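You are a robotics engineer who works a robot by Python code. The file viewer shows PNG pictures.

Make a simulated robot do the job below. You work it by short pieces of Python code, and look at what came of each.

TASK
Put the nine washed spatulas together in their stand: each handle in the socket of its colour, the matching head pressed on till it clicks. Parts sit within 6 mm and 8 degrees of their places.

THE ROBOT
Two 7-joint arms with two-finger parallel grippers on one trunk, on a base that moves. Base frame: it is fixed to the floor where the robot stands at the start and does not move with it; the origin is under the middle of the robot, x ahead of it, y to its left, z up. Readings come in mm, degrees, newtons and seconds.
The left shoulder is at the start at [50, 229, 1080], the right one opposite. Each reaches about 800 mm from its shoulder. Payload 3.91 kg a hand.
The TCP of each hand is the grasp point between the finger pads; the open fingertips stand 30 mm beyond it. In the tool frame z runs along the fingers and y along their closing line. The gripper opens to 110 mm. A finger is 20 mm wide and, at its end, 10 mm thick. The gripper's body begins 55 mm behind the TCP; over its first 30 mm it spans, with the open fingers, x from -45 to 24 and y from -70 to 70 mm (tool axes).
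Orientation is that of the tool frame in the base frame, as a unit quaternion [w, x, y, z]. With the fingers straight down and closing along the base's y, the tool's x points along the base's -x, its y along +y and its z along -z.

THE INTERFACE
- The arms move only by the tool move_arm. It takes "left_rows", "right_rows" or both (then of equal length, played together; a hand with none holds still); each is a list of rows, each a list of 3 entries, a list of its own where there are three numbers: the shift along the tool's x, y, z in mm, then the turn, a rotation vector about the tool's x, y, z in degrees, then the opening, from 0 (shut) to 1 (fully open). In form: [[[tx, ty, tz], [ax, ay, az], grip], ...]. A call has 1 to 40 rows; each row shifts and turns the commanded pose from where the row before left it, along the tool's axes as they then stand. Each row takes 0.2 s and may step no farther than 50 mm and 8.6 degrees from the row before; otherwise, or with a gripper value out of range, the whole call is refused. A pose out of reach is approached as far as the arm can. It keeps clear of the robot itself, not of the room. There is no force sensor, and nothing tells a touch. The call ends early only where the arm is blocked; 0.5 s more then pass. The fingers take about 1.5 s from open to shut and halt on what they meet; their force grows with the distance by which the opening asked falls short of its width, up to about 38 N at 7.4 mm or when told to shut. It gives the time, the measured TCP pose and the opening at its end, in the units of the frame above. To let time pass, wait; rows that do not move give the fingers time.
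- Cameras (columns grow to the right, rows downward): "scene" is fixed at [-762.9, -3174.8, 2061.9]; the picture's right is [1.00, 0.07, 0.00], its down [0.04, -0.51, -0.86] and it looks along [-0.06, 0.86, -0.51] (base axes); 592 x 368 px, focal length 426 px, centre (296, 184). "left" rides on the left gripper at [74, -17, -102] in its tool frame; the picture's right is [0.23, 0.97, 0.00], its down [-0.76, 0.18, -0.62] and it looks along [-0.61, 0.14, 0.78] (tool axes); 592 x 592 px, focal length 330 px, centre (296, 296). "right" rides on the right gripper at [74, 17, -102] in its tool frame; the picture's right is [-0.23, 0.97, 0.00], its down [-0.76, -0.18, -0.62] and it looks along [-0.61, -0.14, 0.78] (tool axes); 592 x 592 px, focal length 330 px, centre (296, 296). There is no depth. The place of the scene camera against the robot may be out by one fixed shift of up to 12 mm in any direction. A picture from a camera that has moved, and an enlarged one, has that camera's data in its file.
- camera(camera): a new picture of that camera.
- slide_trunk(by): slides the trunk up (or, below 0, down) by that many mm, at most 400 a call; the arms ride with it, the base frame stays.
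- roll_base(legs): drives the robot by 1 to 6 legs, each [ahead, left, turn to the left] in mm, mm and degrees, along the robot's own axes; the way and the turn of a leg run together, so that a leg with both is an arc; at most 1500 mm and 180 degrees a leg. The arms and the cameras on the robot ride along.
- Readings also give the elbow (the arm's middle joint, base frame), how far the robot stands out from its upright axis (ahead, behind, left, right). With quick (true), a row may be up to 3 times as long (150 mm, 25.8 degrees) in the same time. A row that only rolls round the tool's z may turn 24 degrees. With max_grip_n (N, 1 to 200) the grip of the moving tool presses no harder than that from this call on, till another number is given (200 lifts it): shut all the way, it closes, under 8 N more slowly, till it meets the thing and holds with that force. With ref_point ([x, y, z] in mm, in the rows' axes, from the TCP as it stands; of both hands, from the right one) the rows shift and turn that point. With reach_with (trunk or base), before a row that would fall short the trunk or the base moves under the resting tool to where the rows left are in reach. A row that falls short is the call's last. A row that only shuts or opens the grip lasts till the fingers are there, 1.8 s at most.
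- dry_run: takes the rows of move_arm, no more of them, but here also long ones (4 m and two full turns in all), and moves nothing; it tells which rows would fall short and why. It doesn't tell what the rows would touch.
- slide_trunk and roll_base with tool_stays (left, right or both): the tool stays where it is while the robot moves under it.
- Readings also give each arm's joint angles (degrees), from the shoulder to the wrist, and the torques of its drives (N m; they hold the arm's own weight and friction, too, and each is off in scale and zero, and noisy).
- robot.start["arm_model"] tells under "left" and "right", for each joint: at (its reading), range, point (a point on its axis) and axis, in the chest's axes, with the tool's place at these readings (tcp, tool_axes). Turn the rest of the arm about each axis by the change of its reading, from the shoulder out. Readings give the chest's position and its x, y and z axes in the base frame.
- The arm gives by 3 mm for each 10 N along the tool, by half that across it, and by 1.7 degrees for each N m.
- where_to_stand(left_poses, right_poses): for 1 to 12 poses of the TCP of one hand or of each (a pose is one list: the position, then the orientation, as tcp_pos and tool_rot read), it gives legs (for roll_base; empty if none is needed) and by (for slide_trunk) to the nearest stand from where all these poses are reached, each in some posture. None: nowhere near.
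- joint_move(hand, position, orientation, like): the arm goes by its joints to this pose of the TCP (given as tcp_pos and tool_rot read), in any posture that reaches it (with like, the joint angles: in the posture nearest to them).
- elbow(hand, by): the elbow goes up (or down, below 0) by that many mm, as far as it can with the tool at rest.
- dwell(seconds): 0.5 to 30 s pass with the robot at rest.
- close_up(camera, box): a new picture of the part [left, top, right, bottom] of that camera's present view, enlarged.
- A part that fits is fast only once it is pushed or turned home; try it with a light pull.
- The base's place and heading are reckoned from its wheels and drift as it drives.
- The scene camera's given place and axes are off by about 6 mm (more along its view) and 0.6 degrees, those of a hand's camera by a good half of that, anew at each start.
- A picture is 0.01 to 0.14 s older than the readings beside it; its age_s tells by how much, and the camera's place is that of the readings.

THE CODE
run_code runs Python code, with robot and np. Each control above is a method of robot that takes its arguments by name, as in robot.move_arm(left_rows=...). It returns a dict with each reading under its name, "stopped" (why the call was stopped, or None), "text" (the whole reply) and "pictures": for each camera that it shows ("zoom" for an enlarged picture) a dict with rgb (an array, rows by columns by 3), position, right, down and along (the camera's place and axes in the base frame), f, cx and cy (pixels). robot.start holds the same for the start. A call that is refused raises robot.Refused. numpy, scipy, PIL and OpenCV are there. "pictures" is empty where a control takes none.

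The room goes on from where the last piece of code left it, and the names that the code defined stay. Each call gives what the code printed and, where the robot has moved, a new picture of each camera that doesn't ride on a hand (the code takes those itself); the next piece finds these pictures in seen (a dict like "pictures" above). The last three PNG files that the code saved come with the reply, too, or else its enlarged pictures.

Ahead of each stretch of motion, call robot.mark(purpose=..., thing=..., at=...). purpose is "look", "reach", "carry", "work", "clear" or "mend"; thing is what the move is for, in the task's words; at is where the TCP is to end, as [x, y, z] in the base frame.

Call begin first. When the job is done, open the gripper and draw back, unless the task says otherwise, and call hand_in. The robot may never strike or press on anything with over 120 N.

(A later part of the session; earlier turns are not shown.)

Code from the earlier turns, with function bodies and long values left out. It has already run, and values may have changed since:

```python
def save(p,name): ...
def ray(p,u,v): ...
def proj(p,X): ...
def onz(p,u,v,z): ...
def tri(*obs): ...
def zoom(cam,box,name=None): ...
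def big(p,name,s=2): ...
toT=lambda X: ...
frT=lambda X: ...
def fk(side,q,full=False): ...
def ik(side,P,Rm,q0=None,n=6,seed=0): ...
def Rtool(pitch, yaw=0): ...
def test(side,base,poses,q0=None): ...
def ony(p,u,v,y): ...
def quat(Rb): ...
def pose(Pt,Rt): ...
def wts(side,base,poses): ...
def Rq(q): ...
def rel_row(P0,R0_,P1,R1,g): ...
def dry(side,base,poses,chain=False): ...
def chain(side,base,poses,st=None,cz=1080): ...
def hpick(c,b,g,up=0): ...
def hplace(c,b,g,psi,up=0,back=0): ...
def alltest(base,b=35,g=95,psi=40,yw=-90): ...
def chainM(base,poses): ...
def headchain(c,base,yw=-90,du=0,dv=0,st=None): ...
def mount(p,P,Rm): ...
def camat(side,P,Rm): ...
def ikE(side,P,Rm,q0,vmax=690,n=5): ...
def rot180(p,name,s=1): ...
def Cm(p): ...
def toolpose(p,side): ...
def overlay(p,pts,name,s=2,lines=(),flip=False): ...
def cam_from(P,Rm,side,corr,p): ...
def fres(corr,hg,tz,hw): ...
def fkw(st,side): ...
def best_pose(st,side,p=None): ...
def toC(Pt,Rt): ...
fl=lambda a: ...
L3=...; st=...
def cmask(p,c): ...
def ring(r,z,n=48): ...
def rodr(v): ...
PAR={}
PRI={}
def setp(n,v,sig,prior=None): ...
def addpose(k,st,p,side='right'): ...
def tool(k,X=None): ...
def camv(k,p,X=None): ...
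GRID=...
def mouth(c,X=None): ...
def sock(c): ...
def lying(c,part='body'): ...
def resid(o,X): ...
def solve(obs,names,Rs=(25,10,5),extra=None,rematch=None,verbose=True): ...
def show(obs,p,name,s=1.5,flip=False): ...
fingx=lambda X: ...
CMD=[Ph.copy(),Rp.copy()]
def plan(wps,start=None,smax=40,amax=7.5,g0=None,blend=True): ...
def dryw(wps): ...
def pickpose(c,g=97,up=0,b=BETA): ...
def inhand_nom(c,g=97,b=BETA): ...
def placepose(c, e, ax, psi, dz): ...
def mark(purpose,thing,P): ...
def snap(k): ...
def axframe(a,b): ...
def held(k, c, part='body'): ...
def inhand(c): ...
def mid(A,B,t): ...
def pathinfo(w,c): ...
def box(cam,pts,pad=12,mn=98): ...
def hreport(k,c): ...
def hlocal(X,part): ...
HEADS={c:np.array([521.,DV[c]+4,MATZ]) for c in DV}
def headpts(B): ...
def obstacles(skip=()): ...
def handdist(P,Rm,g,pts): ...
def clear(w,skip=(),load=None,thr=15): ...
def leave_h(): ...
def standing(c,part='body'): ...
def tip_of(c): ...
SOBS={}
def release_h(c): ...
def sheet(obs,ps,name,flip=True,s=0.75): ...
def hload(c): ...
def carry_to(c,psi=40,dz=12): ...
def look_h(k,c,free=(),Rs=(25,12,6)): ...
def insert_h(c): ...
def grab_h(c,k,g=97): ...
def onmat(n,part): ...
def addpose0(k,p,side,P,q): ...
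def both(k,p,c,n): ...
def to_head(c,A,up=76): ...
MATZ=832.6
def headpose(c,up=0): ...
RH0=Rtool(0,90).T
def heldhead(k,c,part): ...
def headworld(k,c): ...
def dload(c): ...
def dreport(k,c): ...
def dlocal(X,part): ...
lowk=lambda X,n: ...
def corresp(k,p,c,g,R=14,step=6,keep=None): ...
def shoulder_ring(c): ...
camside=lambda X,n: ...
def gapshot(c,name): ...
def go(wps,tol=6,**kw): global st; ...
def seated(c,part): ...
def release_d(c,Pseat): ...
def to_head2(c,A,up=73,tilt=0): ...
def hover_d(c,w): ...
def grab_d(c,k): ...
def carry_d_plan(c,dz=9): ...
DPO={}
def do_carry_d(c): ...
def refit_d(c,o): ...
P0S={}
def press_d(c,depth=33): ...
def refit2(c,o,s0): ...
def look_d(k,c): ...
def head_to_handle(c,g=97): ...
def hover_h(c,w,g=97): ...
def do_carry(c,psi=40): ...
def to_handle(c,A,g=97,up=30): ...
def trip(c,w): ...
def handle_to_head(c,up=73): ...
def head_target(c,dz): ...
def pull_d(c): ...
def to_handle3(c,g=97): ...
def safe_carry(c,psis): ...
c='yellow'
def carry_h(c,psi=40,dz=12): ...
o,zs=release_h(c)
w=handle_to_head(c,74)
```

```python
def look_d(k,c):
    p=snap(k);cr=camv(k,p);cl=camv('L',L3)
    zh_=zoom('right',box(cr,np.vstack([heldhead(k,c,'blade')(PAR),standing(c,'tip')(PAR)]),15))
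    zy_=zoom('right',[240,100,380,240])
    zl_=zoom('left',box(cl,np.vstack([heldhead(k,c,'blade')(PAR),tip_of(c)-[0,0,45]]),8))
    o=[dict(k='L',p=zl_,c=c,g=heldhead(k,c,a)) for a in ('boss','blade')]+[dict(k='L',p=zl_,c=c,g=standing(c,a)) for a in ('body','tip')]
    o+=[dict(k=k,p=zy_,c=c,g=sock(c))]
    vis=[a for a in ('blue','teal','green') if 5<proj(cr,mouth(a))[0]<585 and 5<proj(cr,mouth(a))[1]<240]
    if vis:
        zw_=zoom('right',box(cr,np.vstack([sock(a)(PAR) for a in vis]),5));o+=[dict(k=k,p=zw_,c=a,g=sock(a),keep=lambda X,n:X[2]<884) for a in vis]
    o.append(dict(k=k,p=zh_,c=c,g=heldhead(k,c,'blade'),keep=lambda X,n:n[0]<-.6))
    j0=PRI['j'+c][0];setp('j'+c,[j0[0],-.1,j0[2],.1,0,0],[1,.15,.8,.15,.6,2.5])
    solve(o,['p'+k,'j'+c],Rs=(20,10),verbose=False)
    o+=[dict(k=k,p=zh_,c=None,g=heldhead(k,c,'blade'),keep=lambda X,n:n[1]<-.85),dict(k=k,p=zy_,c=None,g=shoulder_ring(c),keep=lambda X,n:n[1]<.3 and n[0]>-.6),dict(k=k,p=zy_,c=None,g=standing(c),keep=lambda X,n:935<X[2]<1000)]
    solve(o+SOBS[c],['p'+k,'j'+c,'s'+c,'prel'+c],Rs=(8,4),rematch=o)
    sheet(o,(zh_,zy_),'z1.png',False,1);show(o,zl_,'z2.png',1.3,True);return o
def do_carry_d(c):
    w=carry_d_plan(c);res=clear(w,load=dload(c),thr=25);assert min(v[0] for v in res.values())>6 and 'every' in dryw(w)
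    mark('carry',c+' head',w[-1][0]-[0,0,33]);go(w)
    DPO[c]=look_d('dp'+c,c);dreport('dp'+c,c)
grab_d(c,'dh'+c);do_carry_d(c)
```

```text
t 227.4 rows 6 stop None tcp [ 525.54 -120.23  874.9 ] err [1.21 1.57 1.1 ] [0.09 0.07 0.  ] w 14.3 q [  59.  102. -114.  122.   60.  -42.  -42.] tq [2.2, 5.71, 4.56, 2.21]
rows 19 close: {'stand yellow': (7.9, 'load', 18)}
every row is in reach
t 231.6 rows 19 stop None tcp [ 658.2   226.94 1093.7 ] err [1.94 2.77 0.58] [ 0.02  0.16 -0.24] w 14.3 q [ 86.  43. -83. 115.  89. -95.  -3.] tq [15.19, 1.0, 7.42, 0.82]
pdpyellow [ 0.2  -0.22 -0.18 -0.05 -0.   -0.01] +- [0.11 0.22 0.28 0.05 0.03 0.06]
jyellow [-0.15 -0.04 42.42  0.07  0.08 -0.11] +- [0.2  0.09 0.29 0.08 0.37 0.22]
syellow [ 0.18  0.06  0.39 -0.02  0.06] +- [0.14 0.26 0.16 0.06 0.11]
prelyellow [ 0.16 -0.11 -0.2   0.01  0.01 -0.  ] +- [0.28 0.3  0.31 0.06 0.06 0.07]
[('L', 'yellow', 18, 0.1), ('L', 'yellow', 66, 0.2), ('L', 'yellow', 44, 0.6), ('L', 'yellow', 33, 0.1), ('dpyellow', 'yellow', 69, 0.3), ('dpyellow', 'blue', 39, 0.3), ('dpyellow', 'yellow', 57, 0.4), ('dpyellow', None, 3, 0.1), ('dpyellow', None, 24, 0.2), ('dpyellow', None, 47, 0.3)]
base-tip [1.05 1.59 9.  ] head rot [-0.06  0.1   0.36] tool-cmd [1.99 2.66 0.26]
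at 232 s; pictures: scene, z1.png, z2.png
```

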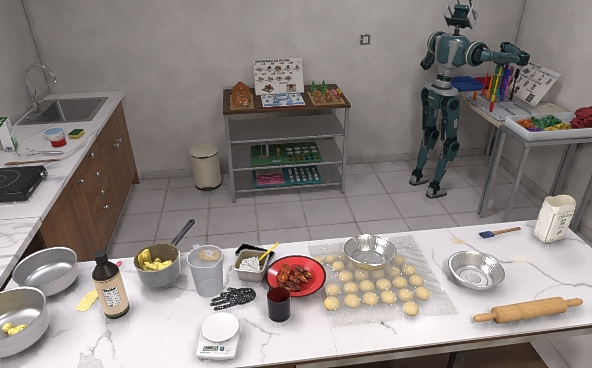

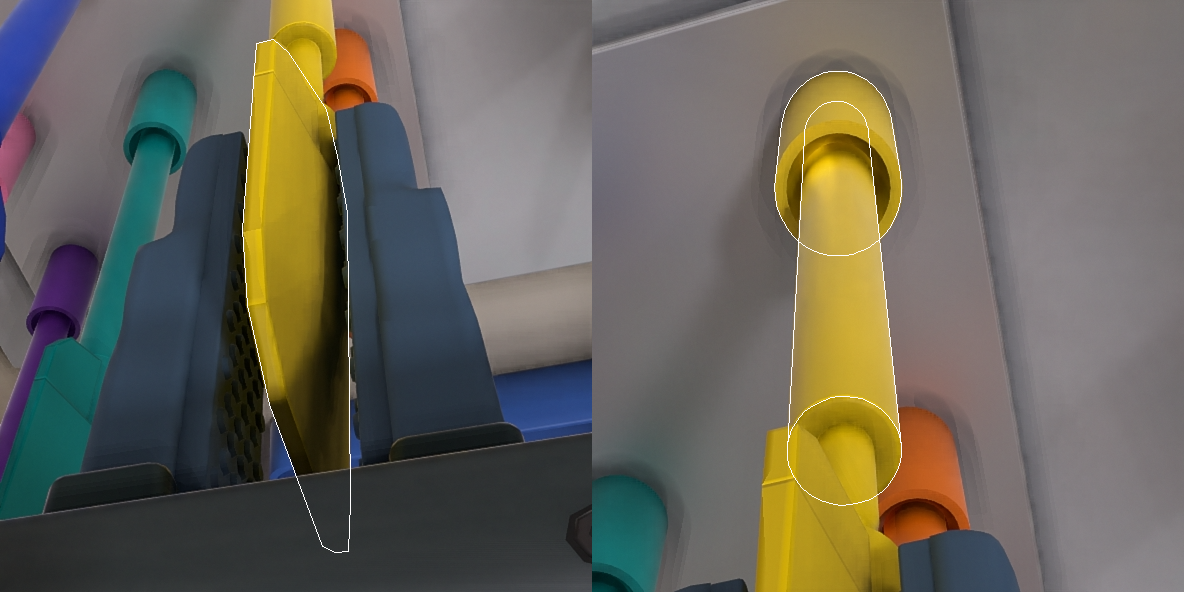

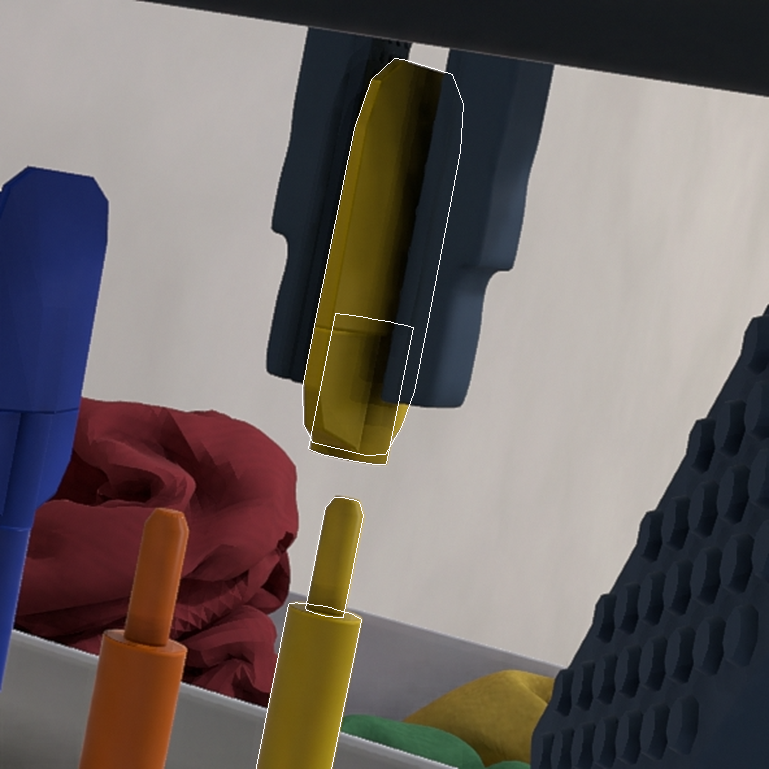

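```python
press_d(c,32.5);pull_d(c)
```

```text
t 234.1 rows 11 stop None tcp [ 657.17  224.09 1061.2 ] err [2.82 1.96 9.58] [ 0.4  -0.11 -0.1 ] w 14.3 q [ 83.  44. -86. 115.  85. -91.  -4.] tq [6.12, 0.22, 1.62, 0.55]
torque before [15.19, 1.0, 7.42, 0.82]
t 235.1 rows 3 stop None tcp [ 658.13  223.37 1064.9 ] err [ 2.99  0.84 -1.22] [-0.05  0.26  0.15] w 14.3 q [ 84.  44. -86. 115.  86. -92.  -4.] tq [16.09, 0.73, 8.0, 0.7]
at 235 s; pictures: scene, z1.png, z2.png
```

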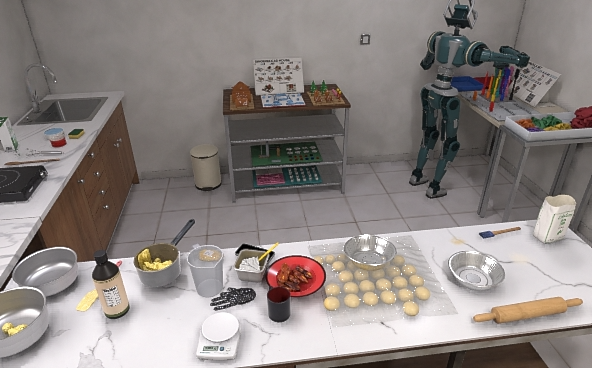

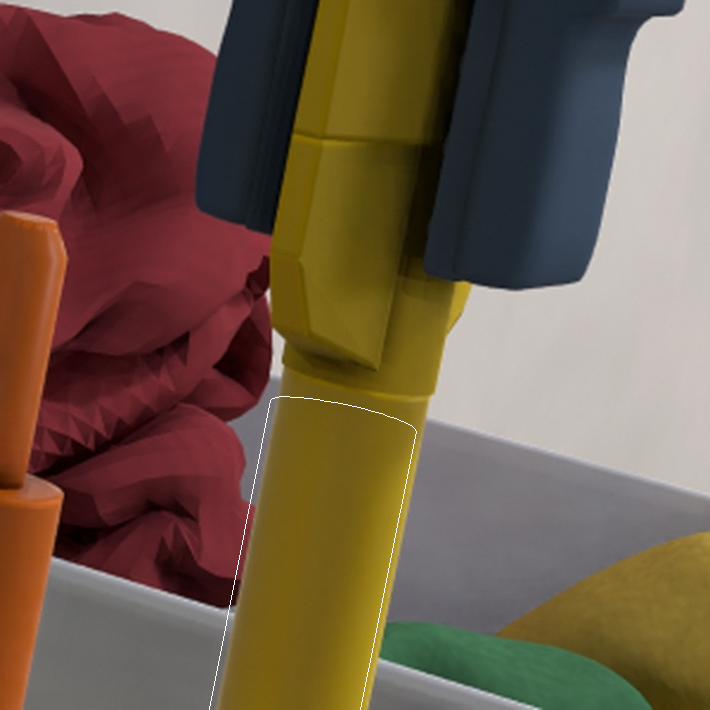

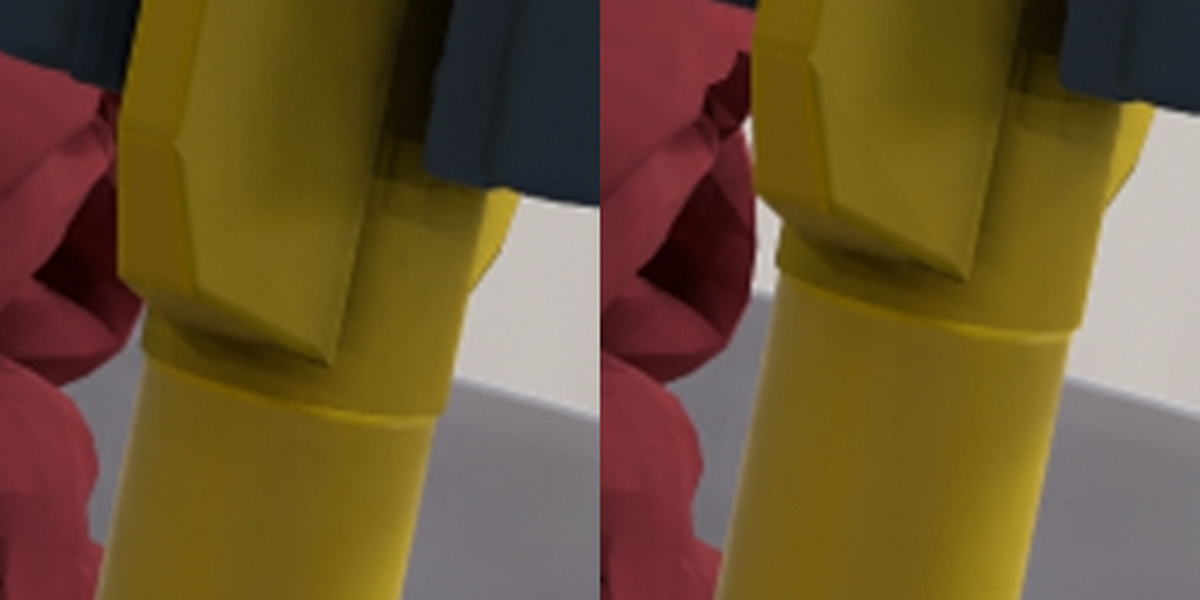

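```python
release_d(c,P0S[c]+[0.6,0.7,-24-.5])
def to_head3(c,up=75):
    A=(CMD[0],CMD[1]);B=headpose(c,up);d=B[0]-A[0]
    return [(A[0]+[.36*d[0],.15*d[1],2],mid(A,B,.2)[1],0.3),(np.array([A[0][0]+.8*d[0],A[0][1]+.6*d[1],1060.]),mid(A,B,.6)[1],0.3),(np.array([*(A[0]+.97*d)[:2],B[0][2]+25]),mid(A,B,.95)[1],0.3),(B[0],B[1],0.3,20)]
c='orange';w=to_head3(c);res=clear(w,thr=30);trip(c,w)
if min(v[0] for v in res.values())>7 and 'every' in dryw(w): hover_d(c,w)
```

```text
t 237.4 rows 8 stop None tcp [ 657.81  223.75 1136.6 ] err [ 2.06  0.52 -1.02] [-0.05  0.26  0.15] w 33.3 q [ 90.  44. -80. 114.  95. -99.  -3.] tq [15.82, 0.21, 7.3, -0.2]
pdryellow [ 0.01 -0.16 -0.06 -0.   -0.01  0.01] +- [0.23 0.39 0.41 0.07 0.06 0.07]
tyellow [0.36 0.95] +- [0.84 0.17]
syellow [-0.1   0.01  0.16 -0.01  0.24] +- [0.22 0.28 0.83 0.07 0.13]
[('dryellow', 'yellow', 37, 0.7), ('L', 'yellow', 13, 1.8), ('dryellow', 'yellow', 133, 0.4), ('L', 'yellow', 120, 0.3), ('L', 'yellow', 62, 0.6)]
rows 10 close: {'head orange': (15.8, 'f', 9), 'top yellow': (9.1, 'f', 0)}
every row is in reach
trip: every row is in reach
rows 10 close: {'top yellow': (9.1, 'f', 0)}
every row is in reach
t 239.7 rows 10 stop None tcp [523.51 274.6  948.4 ] err [ 2.03 -0.44 -1.2 ] [-0.23  0.11 -0.15] w 33.3 q [  70.   29. -100.  125.   65.  -84.   24.] tq [13.18, 0.25, 6.7, 3.67]
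pdhorange [-0.02  0.04  0.05  0.    0.01  0.  ] +- [0.45 0.45 0.44 0.07 0.07 0.07]
dorange [521.58 275.15   0.31] +- [0.46 0.56 0.38]
[('dhorange', 'orange', 26, 1.1), ('dhorange', 'orange', 88, 0.3)]
tool-cmd [ 1.67 -0.3  -0.74] tool-head [ 1.56 -0.42 74.26]
at 240 s; pictures: scene, z1.png, z2.png
```

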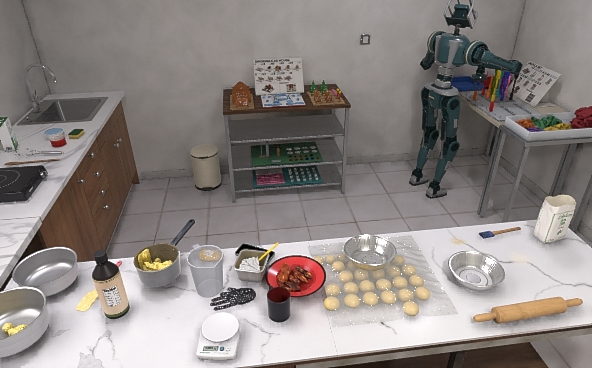

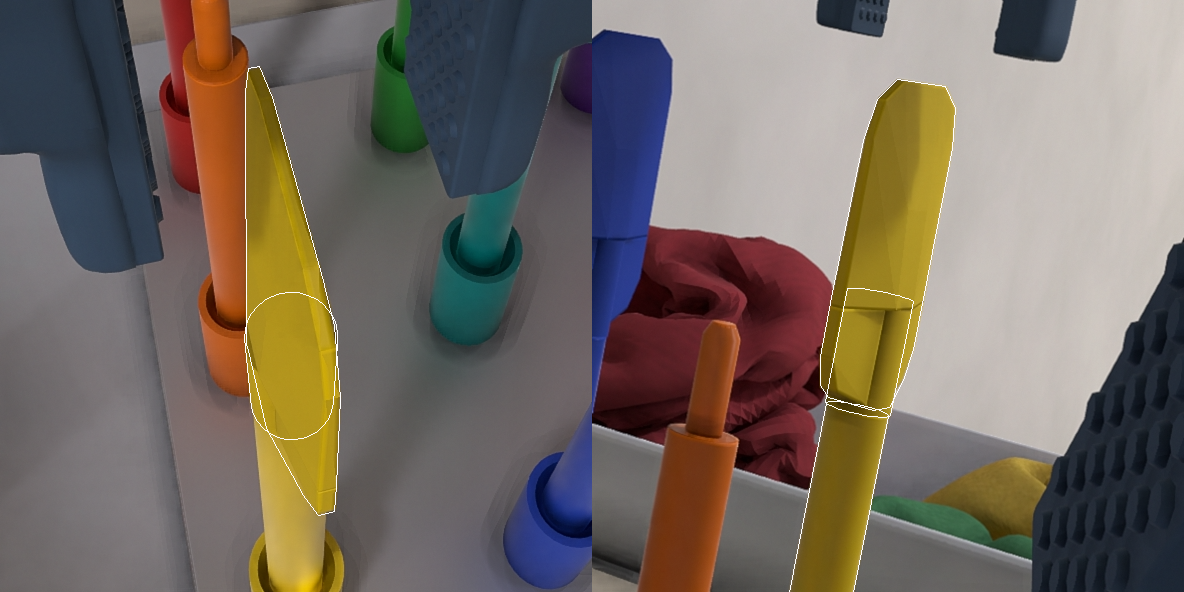

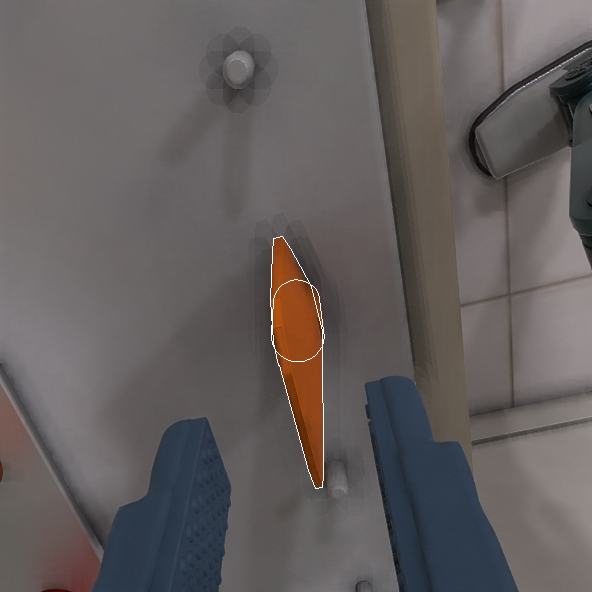

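```python
def carry_d_plan(c,dz=9):
    P,Rm=CMD[0].copy(),CMD[1].copy();A=(P+[0,0,33],Rm);B=head_target(c,dz);d=B[0]-A[0]
    if c=='orange':
        m=[(np.array([A[0][0]+10,A[0][1]+.3*d[1],985.]),mid(A,B,.3)[1],0),(np.array([A[0][0]+36,A[0][1]+.7*d[1],1072.]),mid(A,B,.6)[1],0)]
    else:
        m=[(A[0]+[38,d[1]*.03,38],mid(A,B,.1)[1],0,30),(np.array([585,A[0][1]+.28*d[1],1050.]),mid(A,B,.4)[1],0),(np.array([588,A[0][1]+.65*d[1],1103.]),mid(A,B,.7)[1],0)]
    return [(P+[0,0,14],Rm,0,7),(A[0],Rm,0,19)]+m+[(np.array([B[0][0]-54,B[0][1]-.06*d[1],B[0][2]+14]),mid(A,B,.9)[1],0),(B[0]+[-14,-.01*d[1],11],B[1],0,30),(B[0],B[1],0,12)]
grab_d(c,'dh'+c);do_carry_d(c)
```

```text
t 241.6 rows 6 stop None tcp [521.83 275.79 874.7 ] err [ 1.91  0.94 -0.64] [-0.22  0.27 -0.09] w 14.3 q [  62.   28. -105.  116.   55.  -78.   22.] tq [12.99, -0.42, 6.26, 3.94]
rows 14 close: {'stand orange': (8.3, 'load', 13), 'top yellow': (24.4, 'load', 13)}
every row is in reach
t 244.9 rows 14 stop None tcp [ 658.3   303.93 1092.9 ] err [ 2.69  0.08 -0.36] [-0.13  0.34 -0.33] w 14.3 q [ 85.  28. -83. 104.  87. -95.   1.] tq [17.21, 0.72, 7.65, 1.16]
pdporange [-0.12  0.12  0.13 -0.02 -0.    0.03] +- [0.12 0.21 0.27 0.05 0.03 0.05]
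jorange [ 0.17 -0.02 42.2   0.12  0.06 -0.21] +- [0.19 0.09 0.27 0.08 0.36 0.24]
sorange [ 0.17 -0.07  0.58 -0.01 -0.17] +- [0.15 0.25 0.15 0.06 0.1 ]
prelorange [-0.59  0.75  0.34  0.06  0.04  0.03] +- [0.29 0.3  0.32 0.06 0.06 0.07]
[('L', 'orange', 17, 0.3), ('L', 'orange', 66, 0.4), ('L', 'orange', 41, 0.6), ('L', 'orange', 34, 0.7), ('dporange', 'orange', 70, 0.3), ('dporange', 'blue', 23, 0.3), ('dporange', 'teal', 21, 0.2), ('dporange', 'orange', 60, 0.3), ('dporange', None, 2, 0.1), ('dporange', None, 23, 0.3), ('dporange', None, 46, 0.3)]
base-tip [ 1.35 -0.6   8.62] head rot [-0.24  0.19  0.45] tool-cmd [ 2.34  0.28 -0.3 ]
at 245 s; pictures: scene, z1.png, z2.png
```

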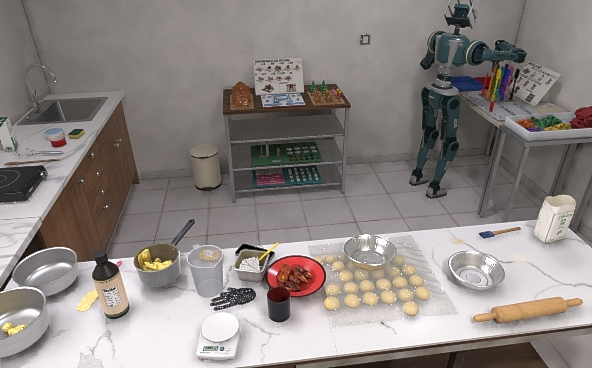

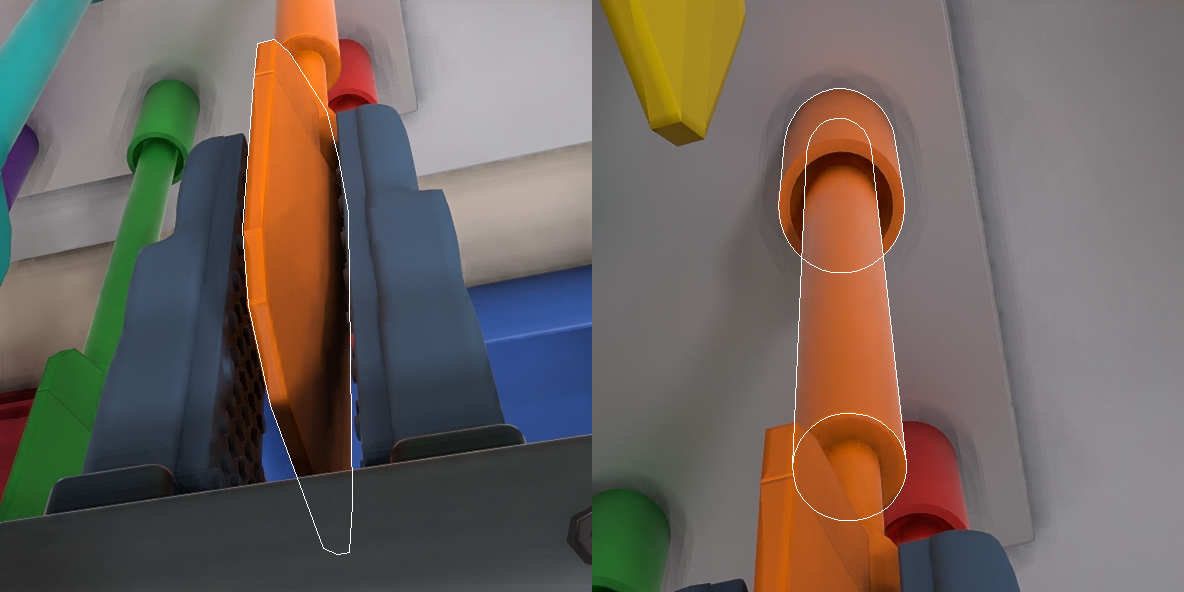

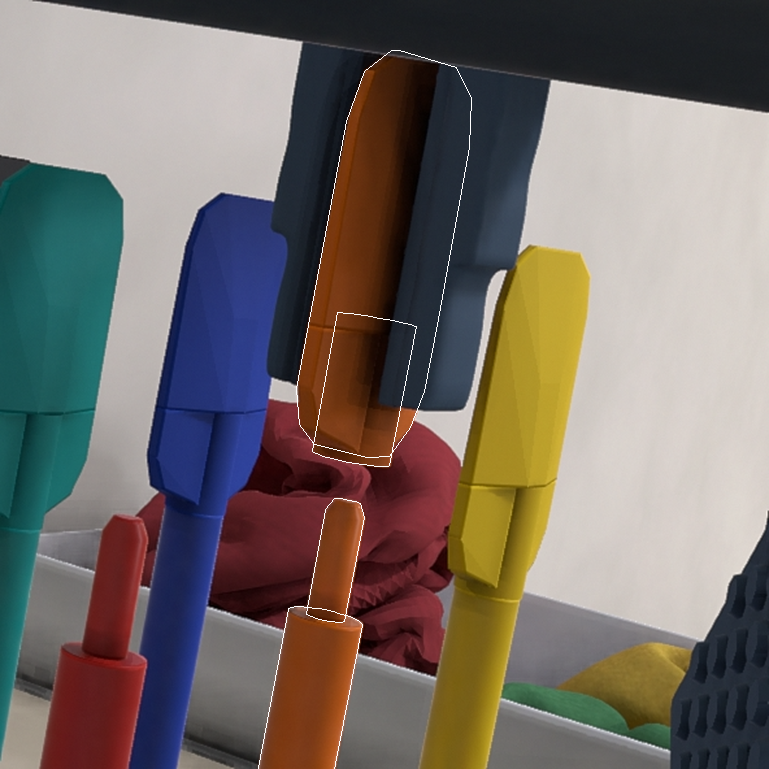

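```python
press_d(c,32.5);pull_d(c)
```

```text
t 247.3 rows 11 stop None tcp [ 655.63  304.82 1060.1 ] err [2.31 0.95 7.96] [ 0.21 -0.19 -0.01] w 14.3 q [ 82.  29. -85. 105.  83. -92.   1.] tq [7.51, 0.34, 1.96, 0.6]
torque before [17.21, 0.72, 7.65, 1.16]
t 248.3 rows 3 stop None tcp [ 656.39  305.47 1066.5 ] err [ 2.27  1.2  -0.14] [0.1  0.31 0.08] w 14.3 q [ 82.  29. -85. 105.  84. -93.   1.] tq [17.35, 0.08, 8.09, 1.08]
at 248 s; pictures: scene, z1.png, z2.png
```

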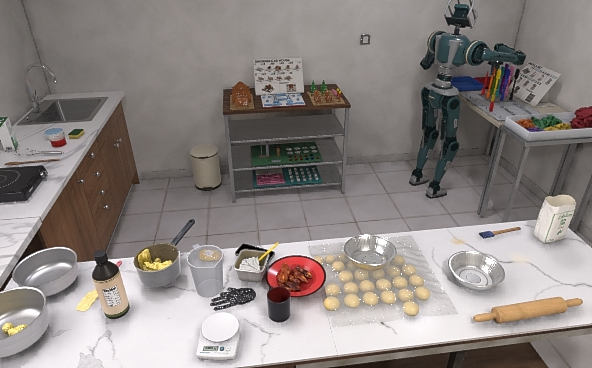

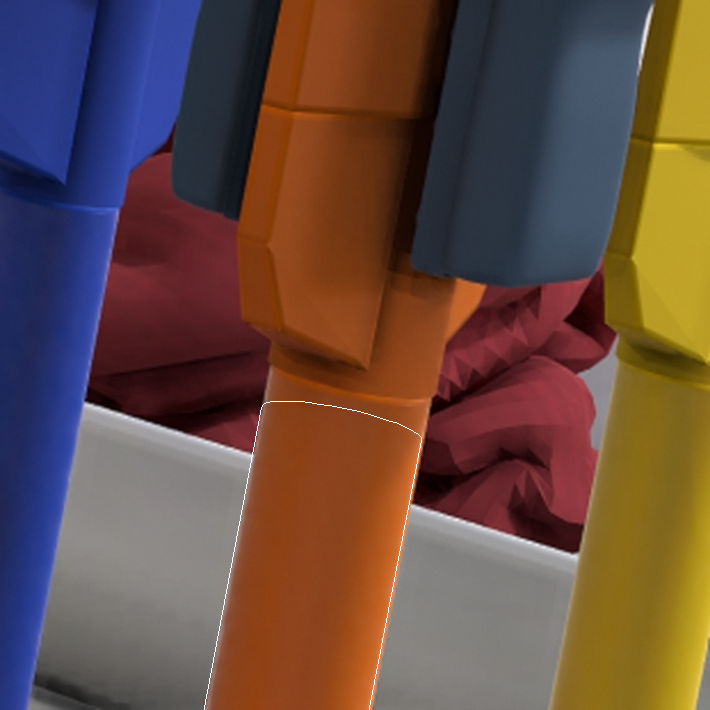

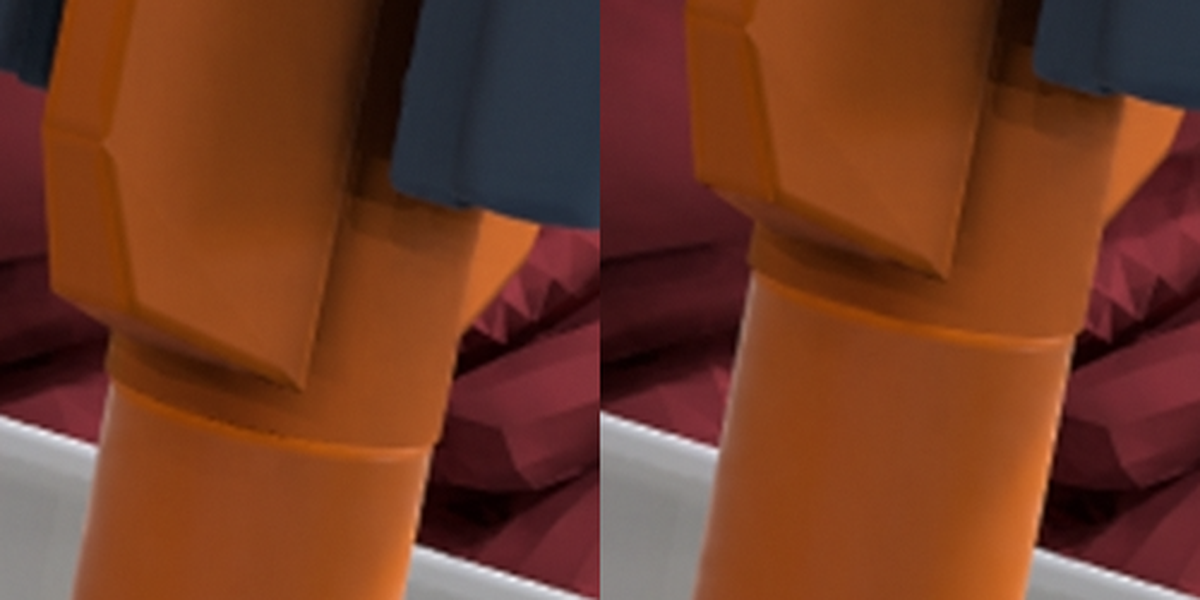

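```python
release_d(c,P0S[c]+[0.2,0.2,-24-.8])
c='red';A=(CMD[0],CMD[1]);B=headpose(c,73)
w=[(np.array([607,268,A[0][2]+2]),mid(A,B,.2)[1],.3),(np.array([585,130,1070.]),mid(A,B,.5)[1],.3),(np.array([552,35,965.]),mid(A,B,.9)[1],.3),(B[0],B[1],.3,20)]
res=clear(w,thr=30);trip(c,w)
if min(v[0] for v in res.values())>7 and 'every' in dryw(w): hover_d(c,w)
```

```text
t 250.7 rows 8 stop None tcp [ 656.55  305.74 1136.  ] err [ 2.23  1.27 -1.84] [0.1  0.31 0.08] w 33.2 q [ 90.  28. -80. 104.  92. -99.   1.] tq [17.71, -0.04, 7.91, 0.79]
pdrorange [ 0.37  0.06 -0.03  0.   -0.03  0.  ] +- [0.24 0.38 0.4  0.07 0.06 0.07]
torange [0.37 0.93] +- [0.84 0.17]
sorange [0.08 0.09 0.19 0.08 0.08] +- [0.22 0.28 0.83 0.07 0.12]
[('drorange', 'orange', 34, 0.8), ('L', 'orange', 10, 0.4), ('drorange', 'orange', 130, 0.3), ('L', 'orange', 140, 0.4), ('L', 'orange', 55, 0.4)]
rows 13 close: {'head red': (11.7, 'f', 11), 'top orange': (9.3, 'f', 0), 'top yellow': (21.6, 'f', 1)}
every row is in reach
trip: every row is in reach
rows 13 close: {'head red': (11.7, 'f', 11), 'top orange': (9.3, 'f', 0)}
every row is in reach
t 253.6 rows 13 stop None tcp [527.17  11.93 948.1 ] err [2.79 0.41 0.5 ] [0.02 0.16 0.14] w 33.2 q [ 58.  92. -97. 143.  58. -67. -17.] tq [4.77, 4.08, 4.99, 3.25]
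pdhred [-0.03  0.15  0.06  0.01 -0.    0.  ] +- [0.43 0.43 0.43 0.07 0.07 0.07]
dred [524.29  11.12   0.42] +- [0.45 0.54 0.36]
[('dhred', 'red', 27, 0.4), ('dhred', 'red', 89, 0.2)]
tool-cmd [2.42 0.53 0.61] tool-head [ 2.52  0.93 73.61]
at 254 s; pictures: scene, z1.png, z2.png
```

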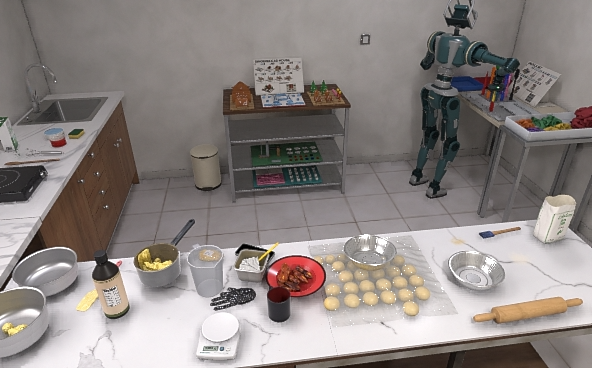

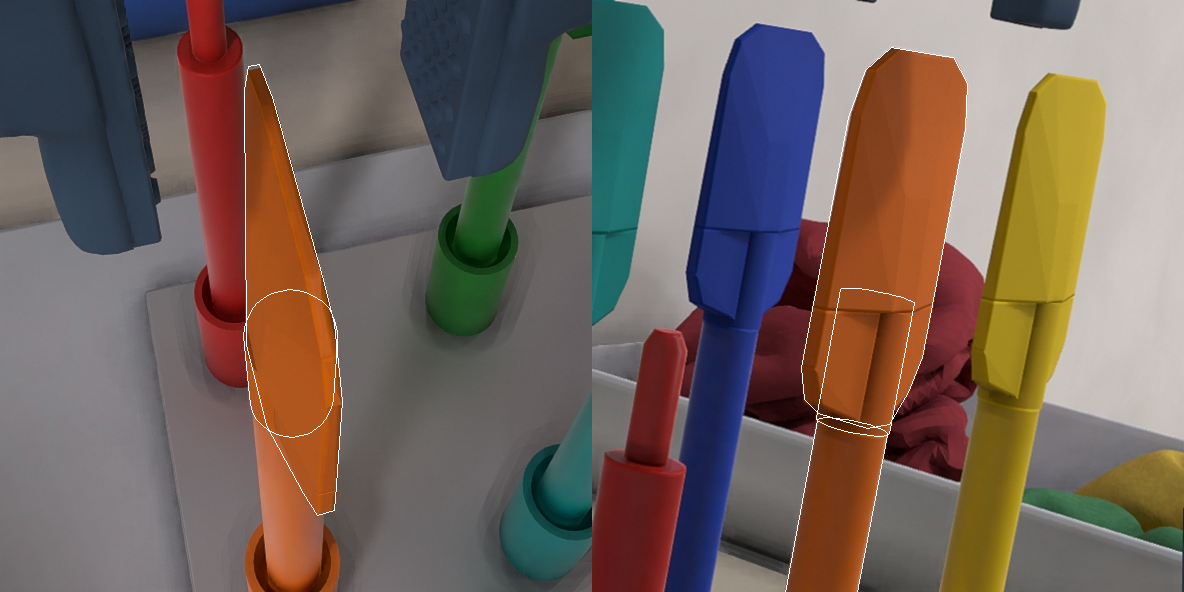

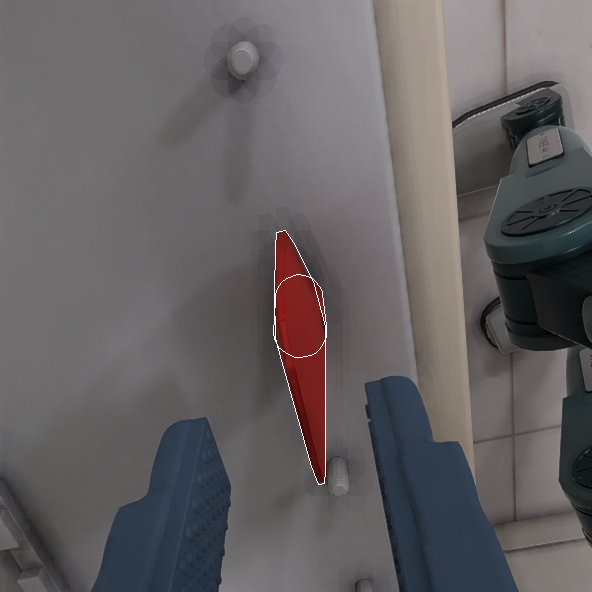

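```python
def head_target(c,dz):
    h=PAR['j'+c];Rm=rodr([0,0,PAR['stand'][3]])@(rodr(h[3:])@RH0).T
    return tip_of(c)+[-1.8,-1.3,dz]-Rm@h[:3],Rm
grab_d(c,'dh'+c);do_carry_d(c)
```

```text
t 255.5 rows 6 stop None tcp [523.99  11.91 872.6 ] err [ 2.13  1.93 -1.39] [-0.22  0.27 -0.28] w 14.5 q [  51.   82. -104.  132.   46.  -58.  -11.] tq [5.72, 4.9, 4.36, 3.92]
rows 20 close: {'stand red': (7.4, 'load', 19), 'top orange': (24.6, 'load', 19), 'top yellow': (19.9, 'body', 9)}
every row is in reach
t 260.0 rows 20 stop None tcp [ 655.62  385.93 1090.  ] err [ 1.89  1.24 -0.94] [-0.06  0.25 -0.33] w 14.5 q [ 86.  14. -84.  90.  87. -95.   2.] tq [18.52, 0.63, 7.59, 0.81]
pdpred [ 0.01  0.2  -0.33 -0.03  0.02  0.03] +- [0.13 0.2  0.28 0.05 0.04 0.05]
jred [-0.72 -0.13 40.53 -0.12  0.22  0.05] +- [0.19 0.1  0.28 0.09 0.32 0.27]
sred [-0.04  0.06  0.02  0.    0.05] +- [0.15 0.25 0.19 0.06 0.1 ]
prelred [-0.39  0.53  0.56  0.04  0.01  0.02] +- [0.23 0.33 0.33 0.06 0.06 0.07]
[('L', 'red', 17, 0.1), ('L', 'red', 60, 0.4), ('L', 'red', 41, 0.9), ('L', 'red', 26, 0.3), ('dpred', 'red', 55, 0.3), ('dpred', 'teal', 19, 0.3), ('dpred', 'green', 15, 0.4), ('dpred', 'red', 55, 0.4), ('dpred', None, 3, 0.3), ('dpred', None, 24, 0.6), ('dpred', None, 48, 0.4)]
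base-tip [-0.06  1.48  7.66] head rot [-0.34  0.43  0.21] tool-cmd [ 1.77  1.46 -1.15]
at 260 s; pictures: scene, z1.png, z2.png
```

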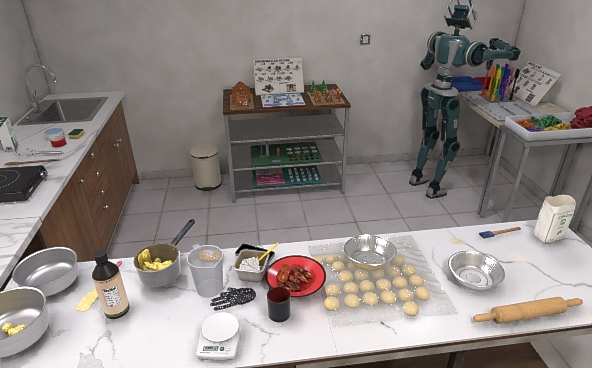

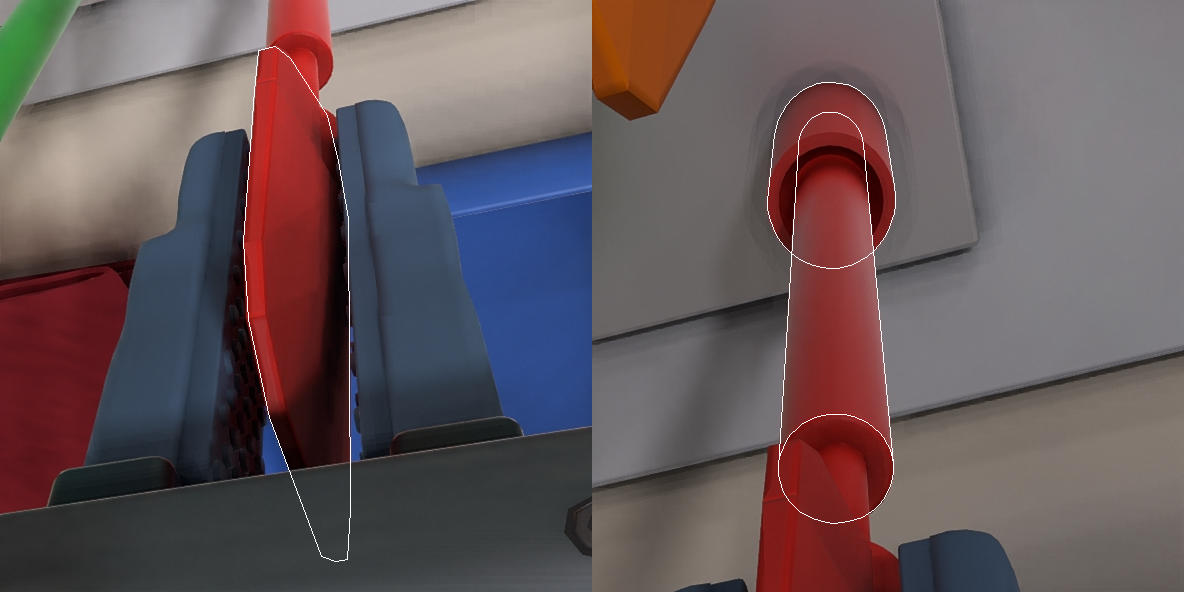

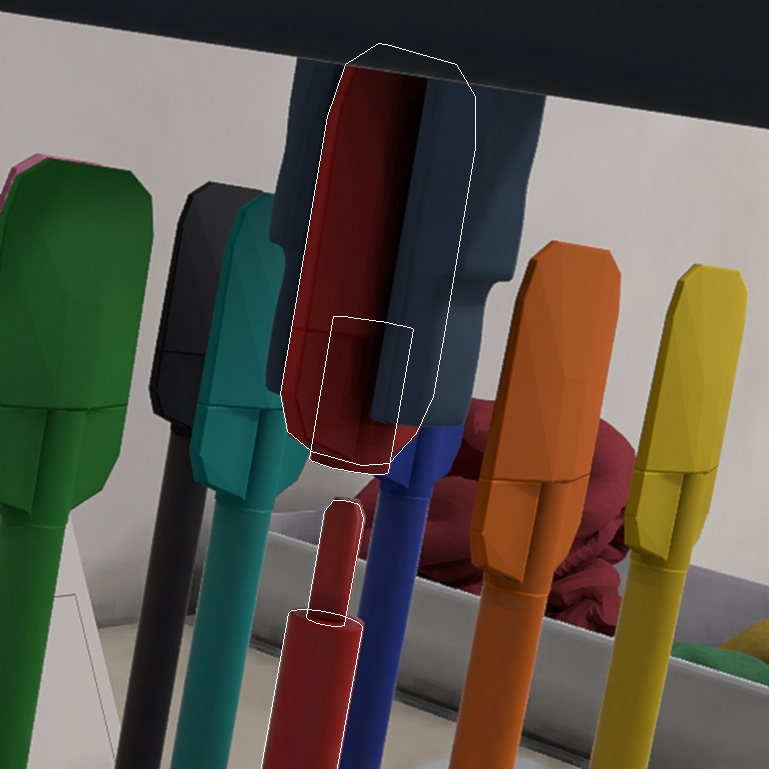

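```python
press_d(c,33);pull_d(c)
```

```text
t 262.5 rows 11 stop None tcp [ 656.23  384.06 1058.8 ] err [3.55 1.48 8.53] [ 0.25 -0.12  0.08] w 14.5 q [ 83.  14. -86.  91.  83. -92.   2.] tq [7.57, 0.88, 1.49, 0.73]
torque before [18.52, 0.63, 7.59, 0.81]
t 263.5 rows 3 stop None tcp [ 655.47  384.33 1065.  ] err [ 1.99  1.35 -0.27] [-0.13  0.16 -0.09] w 14.5 q [ 84.  14. -85.  91.  84. -93.   2.] tq [18.83, 0.52, 7.83, 1.2]
at 264 s; pictures: scene, z1.png, z2.png
```

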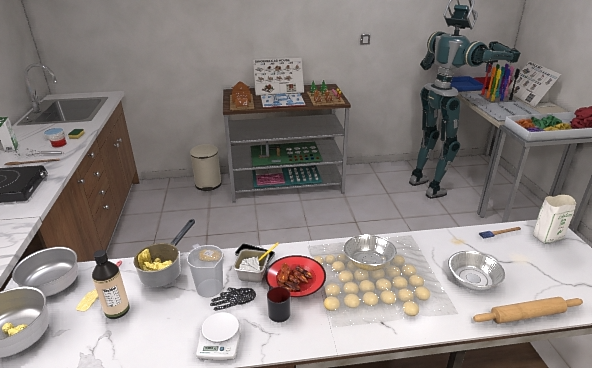

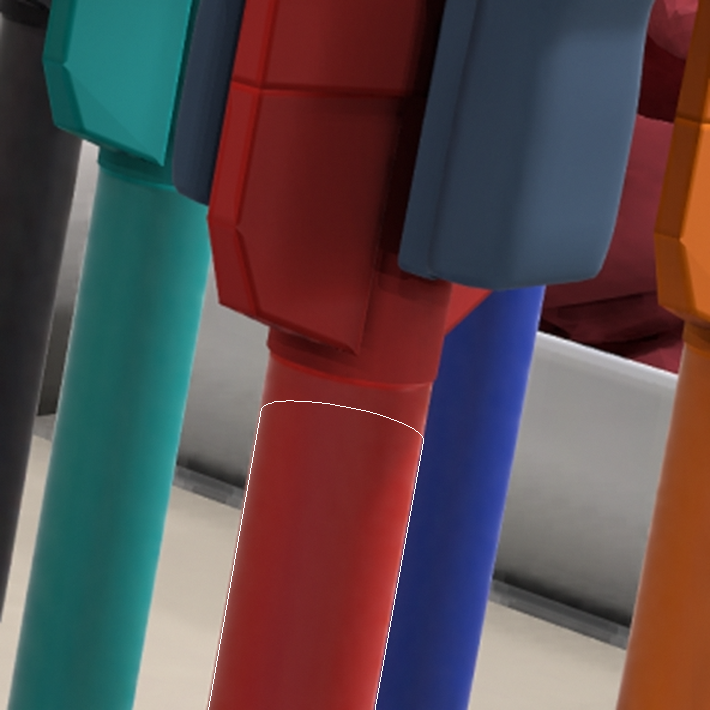

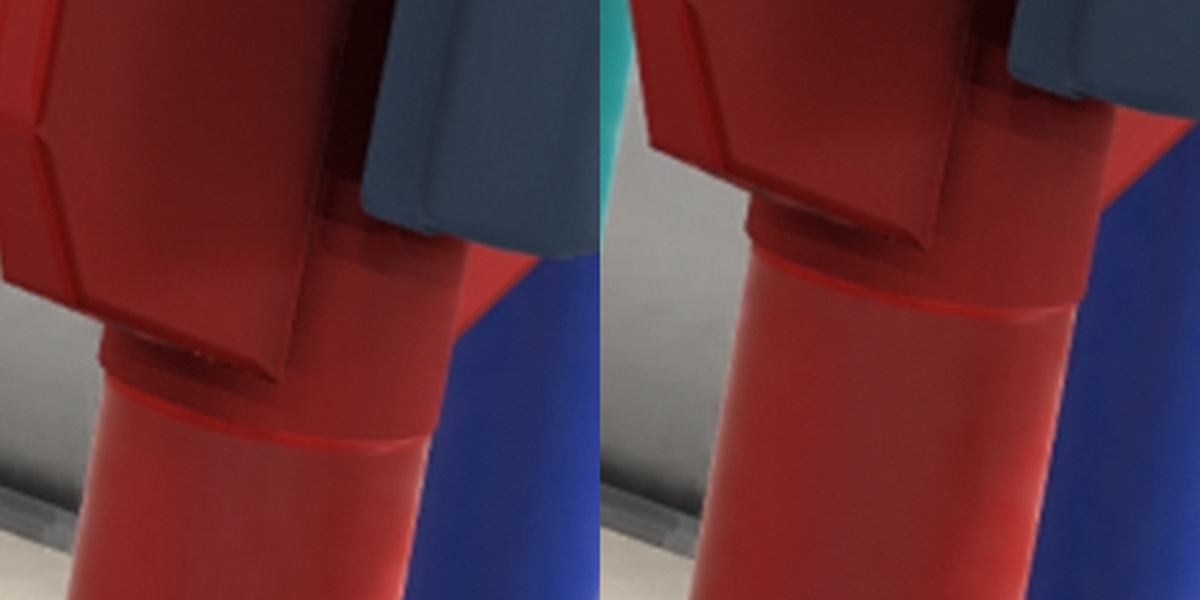

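```python
release_d(c,P0S[c]+[0.2,0.2,-24-.8])
for E in ([610,200,1250],[610,200,1220],[600,180,1200]):
    w=[(CMD[0]+[-12,-20,40],CMD[1],.45),(np.array(E,float),CMD[1],1.,30)];print(E,dryw(w)[:150])
```

```text
t 265.7 rows 8 stop None tcp [ 655.84  384.14 1134.9 ] err [ 2.16  0.97 -1.57] [-0.2   0.25 -0.09] w 33.6 q [ 91.  14. -81.  90.  91. -99.   2.] tq [17.83, -0.09, 7.77, 0.05]
pdrred [-0.35  0.16  0.11  0.01  0.04 -0.  ] +- [0.26 0.36 0.4  0.07 0.06 0.07]
tred [0.15 0.89] +- [0.84 0.17]
sred [ 0.35  0.11  0.15 -0.05 -0.08] +- [0.23 0.28 0.83 0.08 0.11]
[('drred', 'red', 34, 0.9), ('L', 'red', 10, 0.6), ('drred', 'red', 133, 0.2), ('L', 'red', 148, 0.5), ('L', 'red', 56, 0.3)]
[610, 200, 1250] every row is in reach
[610, 200, 1220] every row is in reach
[600, 180, 1200] every row is in reach
at 266 s; pictures: scene, z1.png
```

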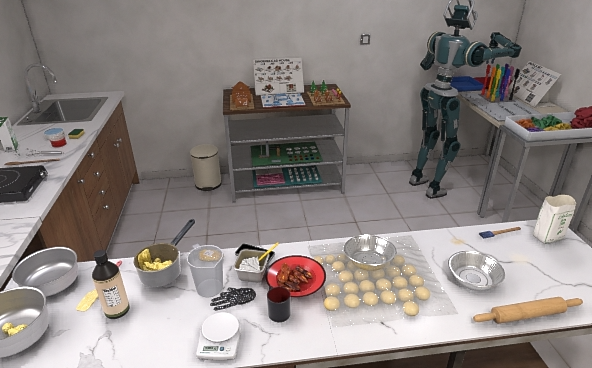

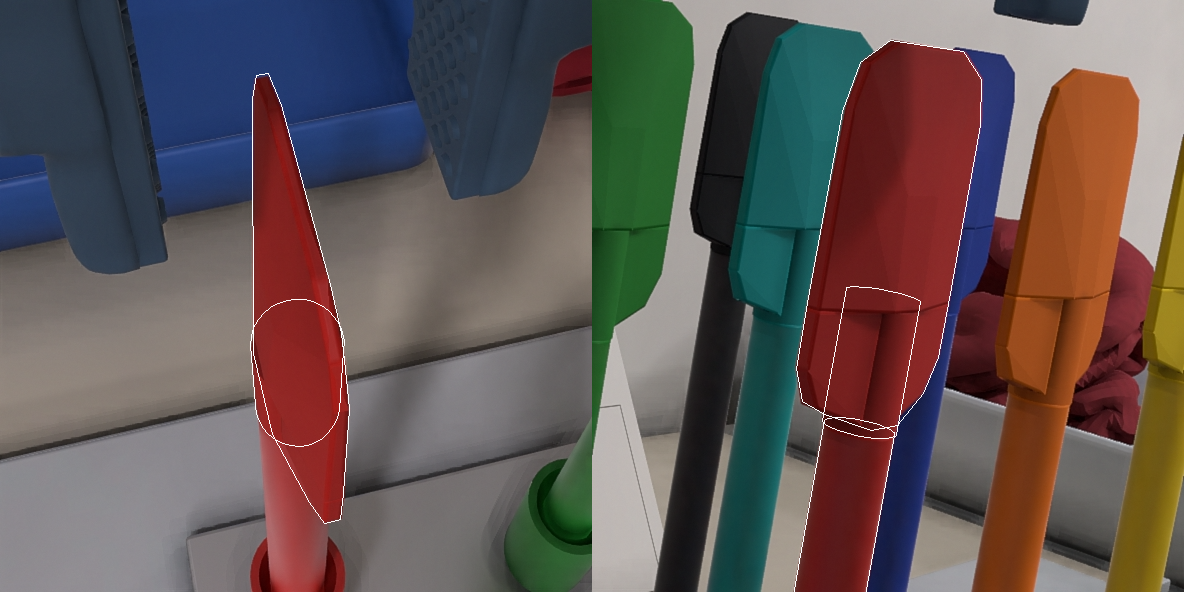

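```python
E=np.array([620,200,1250.]);w=[(CMD[0]+[-8,-20,40],CMD[1],.45),(E,CMD[1],1.,30)]
res=clear(w);mark('clear','spatula stand',E);go(w)
k='end';p=snap(k)
allp=np.vstack([seated(a,'blade')(PAR) for a in GRID]+[sock(a)(PAR) for a in GRID])
zr_=zoom('right',box(camv(k,p),allp,8));zl_=zoom('left',box(camv('L',L3),allp,8))
o=[dict(k=k,p=zr_,c=a,g=seated(a,'blade')) for a in GRID]+[dict(k='L',p=zl_,c=a,g=g) for a in GRID for g in (seated(a,'blade'),sock(a))]
solve(o,['p'+k]+['t'+a for a in GRID]+['s'+a for a in GRID],Rs=(6,4),verbose=False)
for a in GRID:
    s=PAR['s'+a];t=PAR['t'+a];print(a,'tip off axis',np.round((tip_of(a)-mouth(a))[:2],1),'head height err',round(s[2]+t[0],1),'lean',np.round(s[3:],1),'blade yaw',round(t[1]-PAR['stand'][3],1))
show([x for x in o],zr_,'z1.png',1.6);rot180(zl_,'z2.png',1.6)
s9=zoom('scene',[455,45,592,130]);big(s9,'z3.png',2)
print(st['text'])
```

```text
rows 9 close: {}
every row is in reach
t 268.0 rows 9 stop None tcp [ 623.6  201.5 1249.7] err [ 3.6  1.5 -0.3] [-0.06  0.07 -0.09] w 110.0 q [ 110.   45.  -80.  115.  113. -105.   -0.] tq [13.61, -0.75, 6.49, -2.17]
purple tip off axis [ 0.3 -0.2] head height err 0.2 lean [ 0.1 -0.1] blade yaw 0.9
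pink tip off axis [ 0.2 -0.7] head height err -0.4 lean [ 0.1 -0.2] blade yaw 0.1
black tip off axis [0.1 0.1] head height err 0.1 lean [0. 0.] blade yaw 0.2
green tip off axis [0.5 0.5] head height err 0.4 lean [0.1 0.1] blade yaw 0.4
teal tip off axis [0.3 0.5] head height err 0.1 lean [0.1 0.1] blade yaw -0.2
blue tip off axis [0.2 0.2] head height err 0.1 lean [0.1 0. ] blade yaw 0.1
red tip off axis [-0.1  0.2] head height err 0.3 lean [-0.  0.] blade yaw 0.5
orange tip off axis [0.5 0. ] head height err 0.2 lean [ 0.1 -0. ] blade yaw 0.5
yellow tip off axis [-0.   0.5] head height err -0.1 lean [-0.   0.1] blade yaw 0.7
time: 268.0
left_tcp_pos: [410.4, 689.8, 1083.7]
left_tool_rot: [0.357, 0.37, 0.843, -0.157]
left_gripper_width: 110.2
left_joint angles: [14.6, 36.8, 4.5, 118.9, 84.4, -98.7, -41.7]
left_joint torques: [7.87, 6.24, 3.62, 2.87, 0.32, 0.56, 0.02]
left_elbow: [83.1, 731.4, 1033.7]
right_tcp_pos: [565.5, 331.2, 1249.7]
right_tool_rot: [-0.004, 0.784, -0.621, 0.0]
right_gripper_width: 110.0
right_joint angles: [110.1, 45.4, -79.8, 115.2, 113.4, -105.2, -0.4]
right_joint torques: [13.61, -0.75, 6.49, -2.17, 0.02, -0.18, 0.16]
right_elbow: [610.2, 46.7, 1352.5]
right joints allow a turn about the tool's z of: [180.0, -170.0]
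trunk travel left (down, up): [-491.0, 12.0]
robot x, y, heading: [168.4, 304.0, 28.8]
stands out: [468.0, 295.0, 484.0, 499.0]
chest position: [168.7, 301.7, 1270.4]
chest axes: [[0.8781, 0.4785, -0.0001], [-0.4785, 0.8781, 0.0], [0.0001, 0.0, 1.0]]
at 268 s; pictures: scene, z1.png, z2.png, z3.png
```

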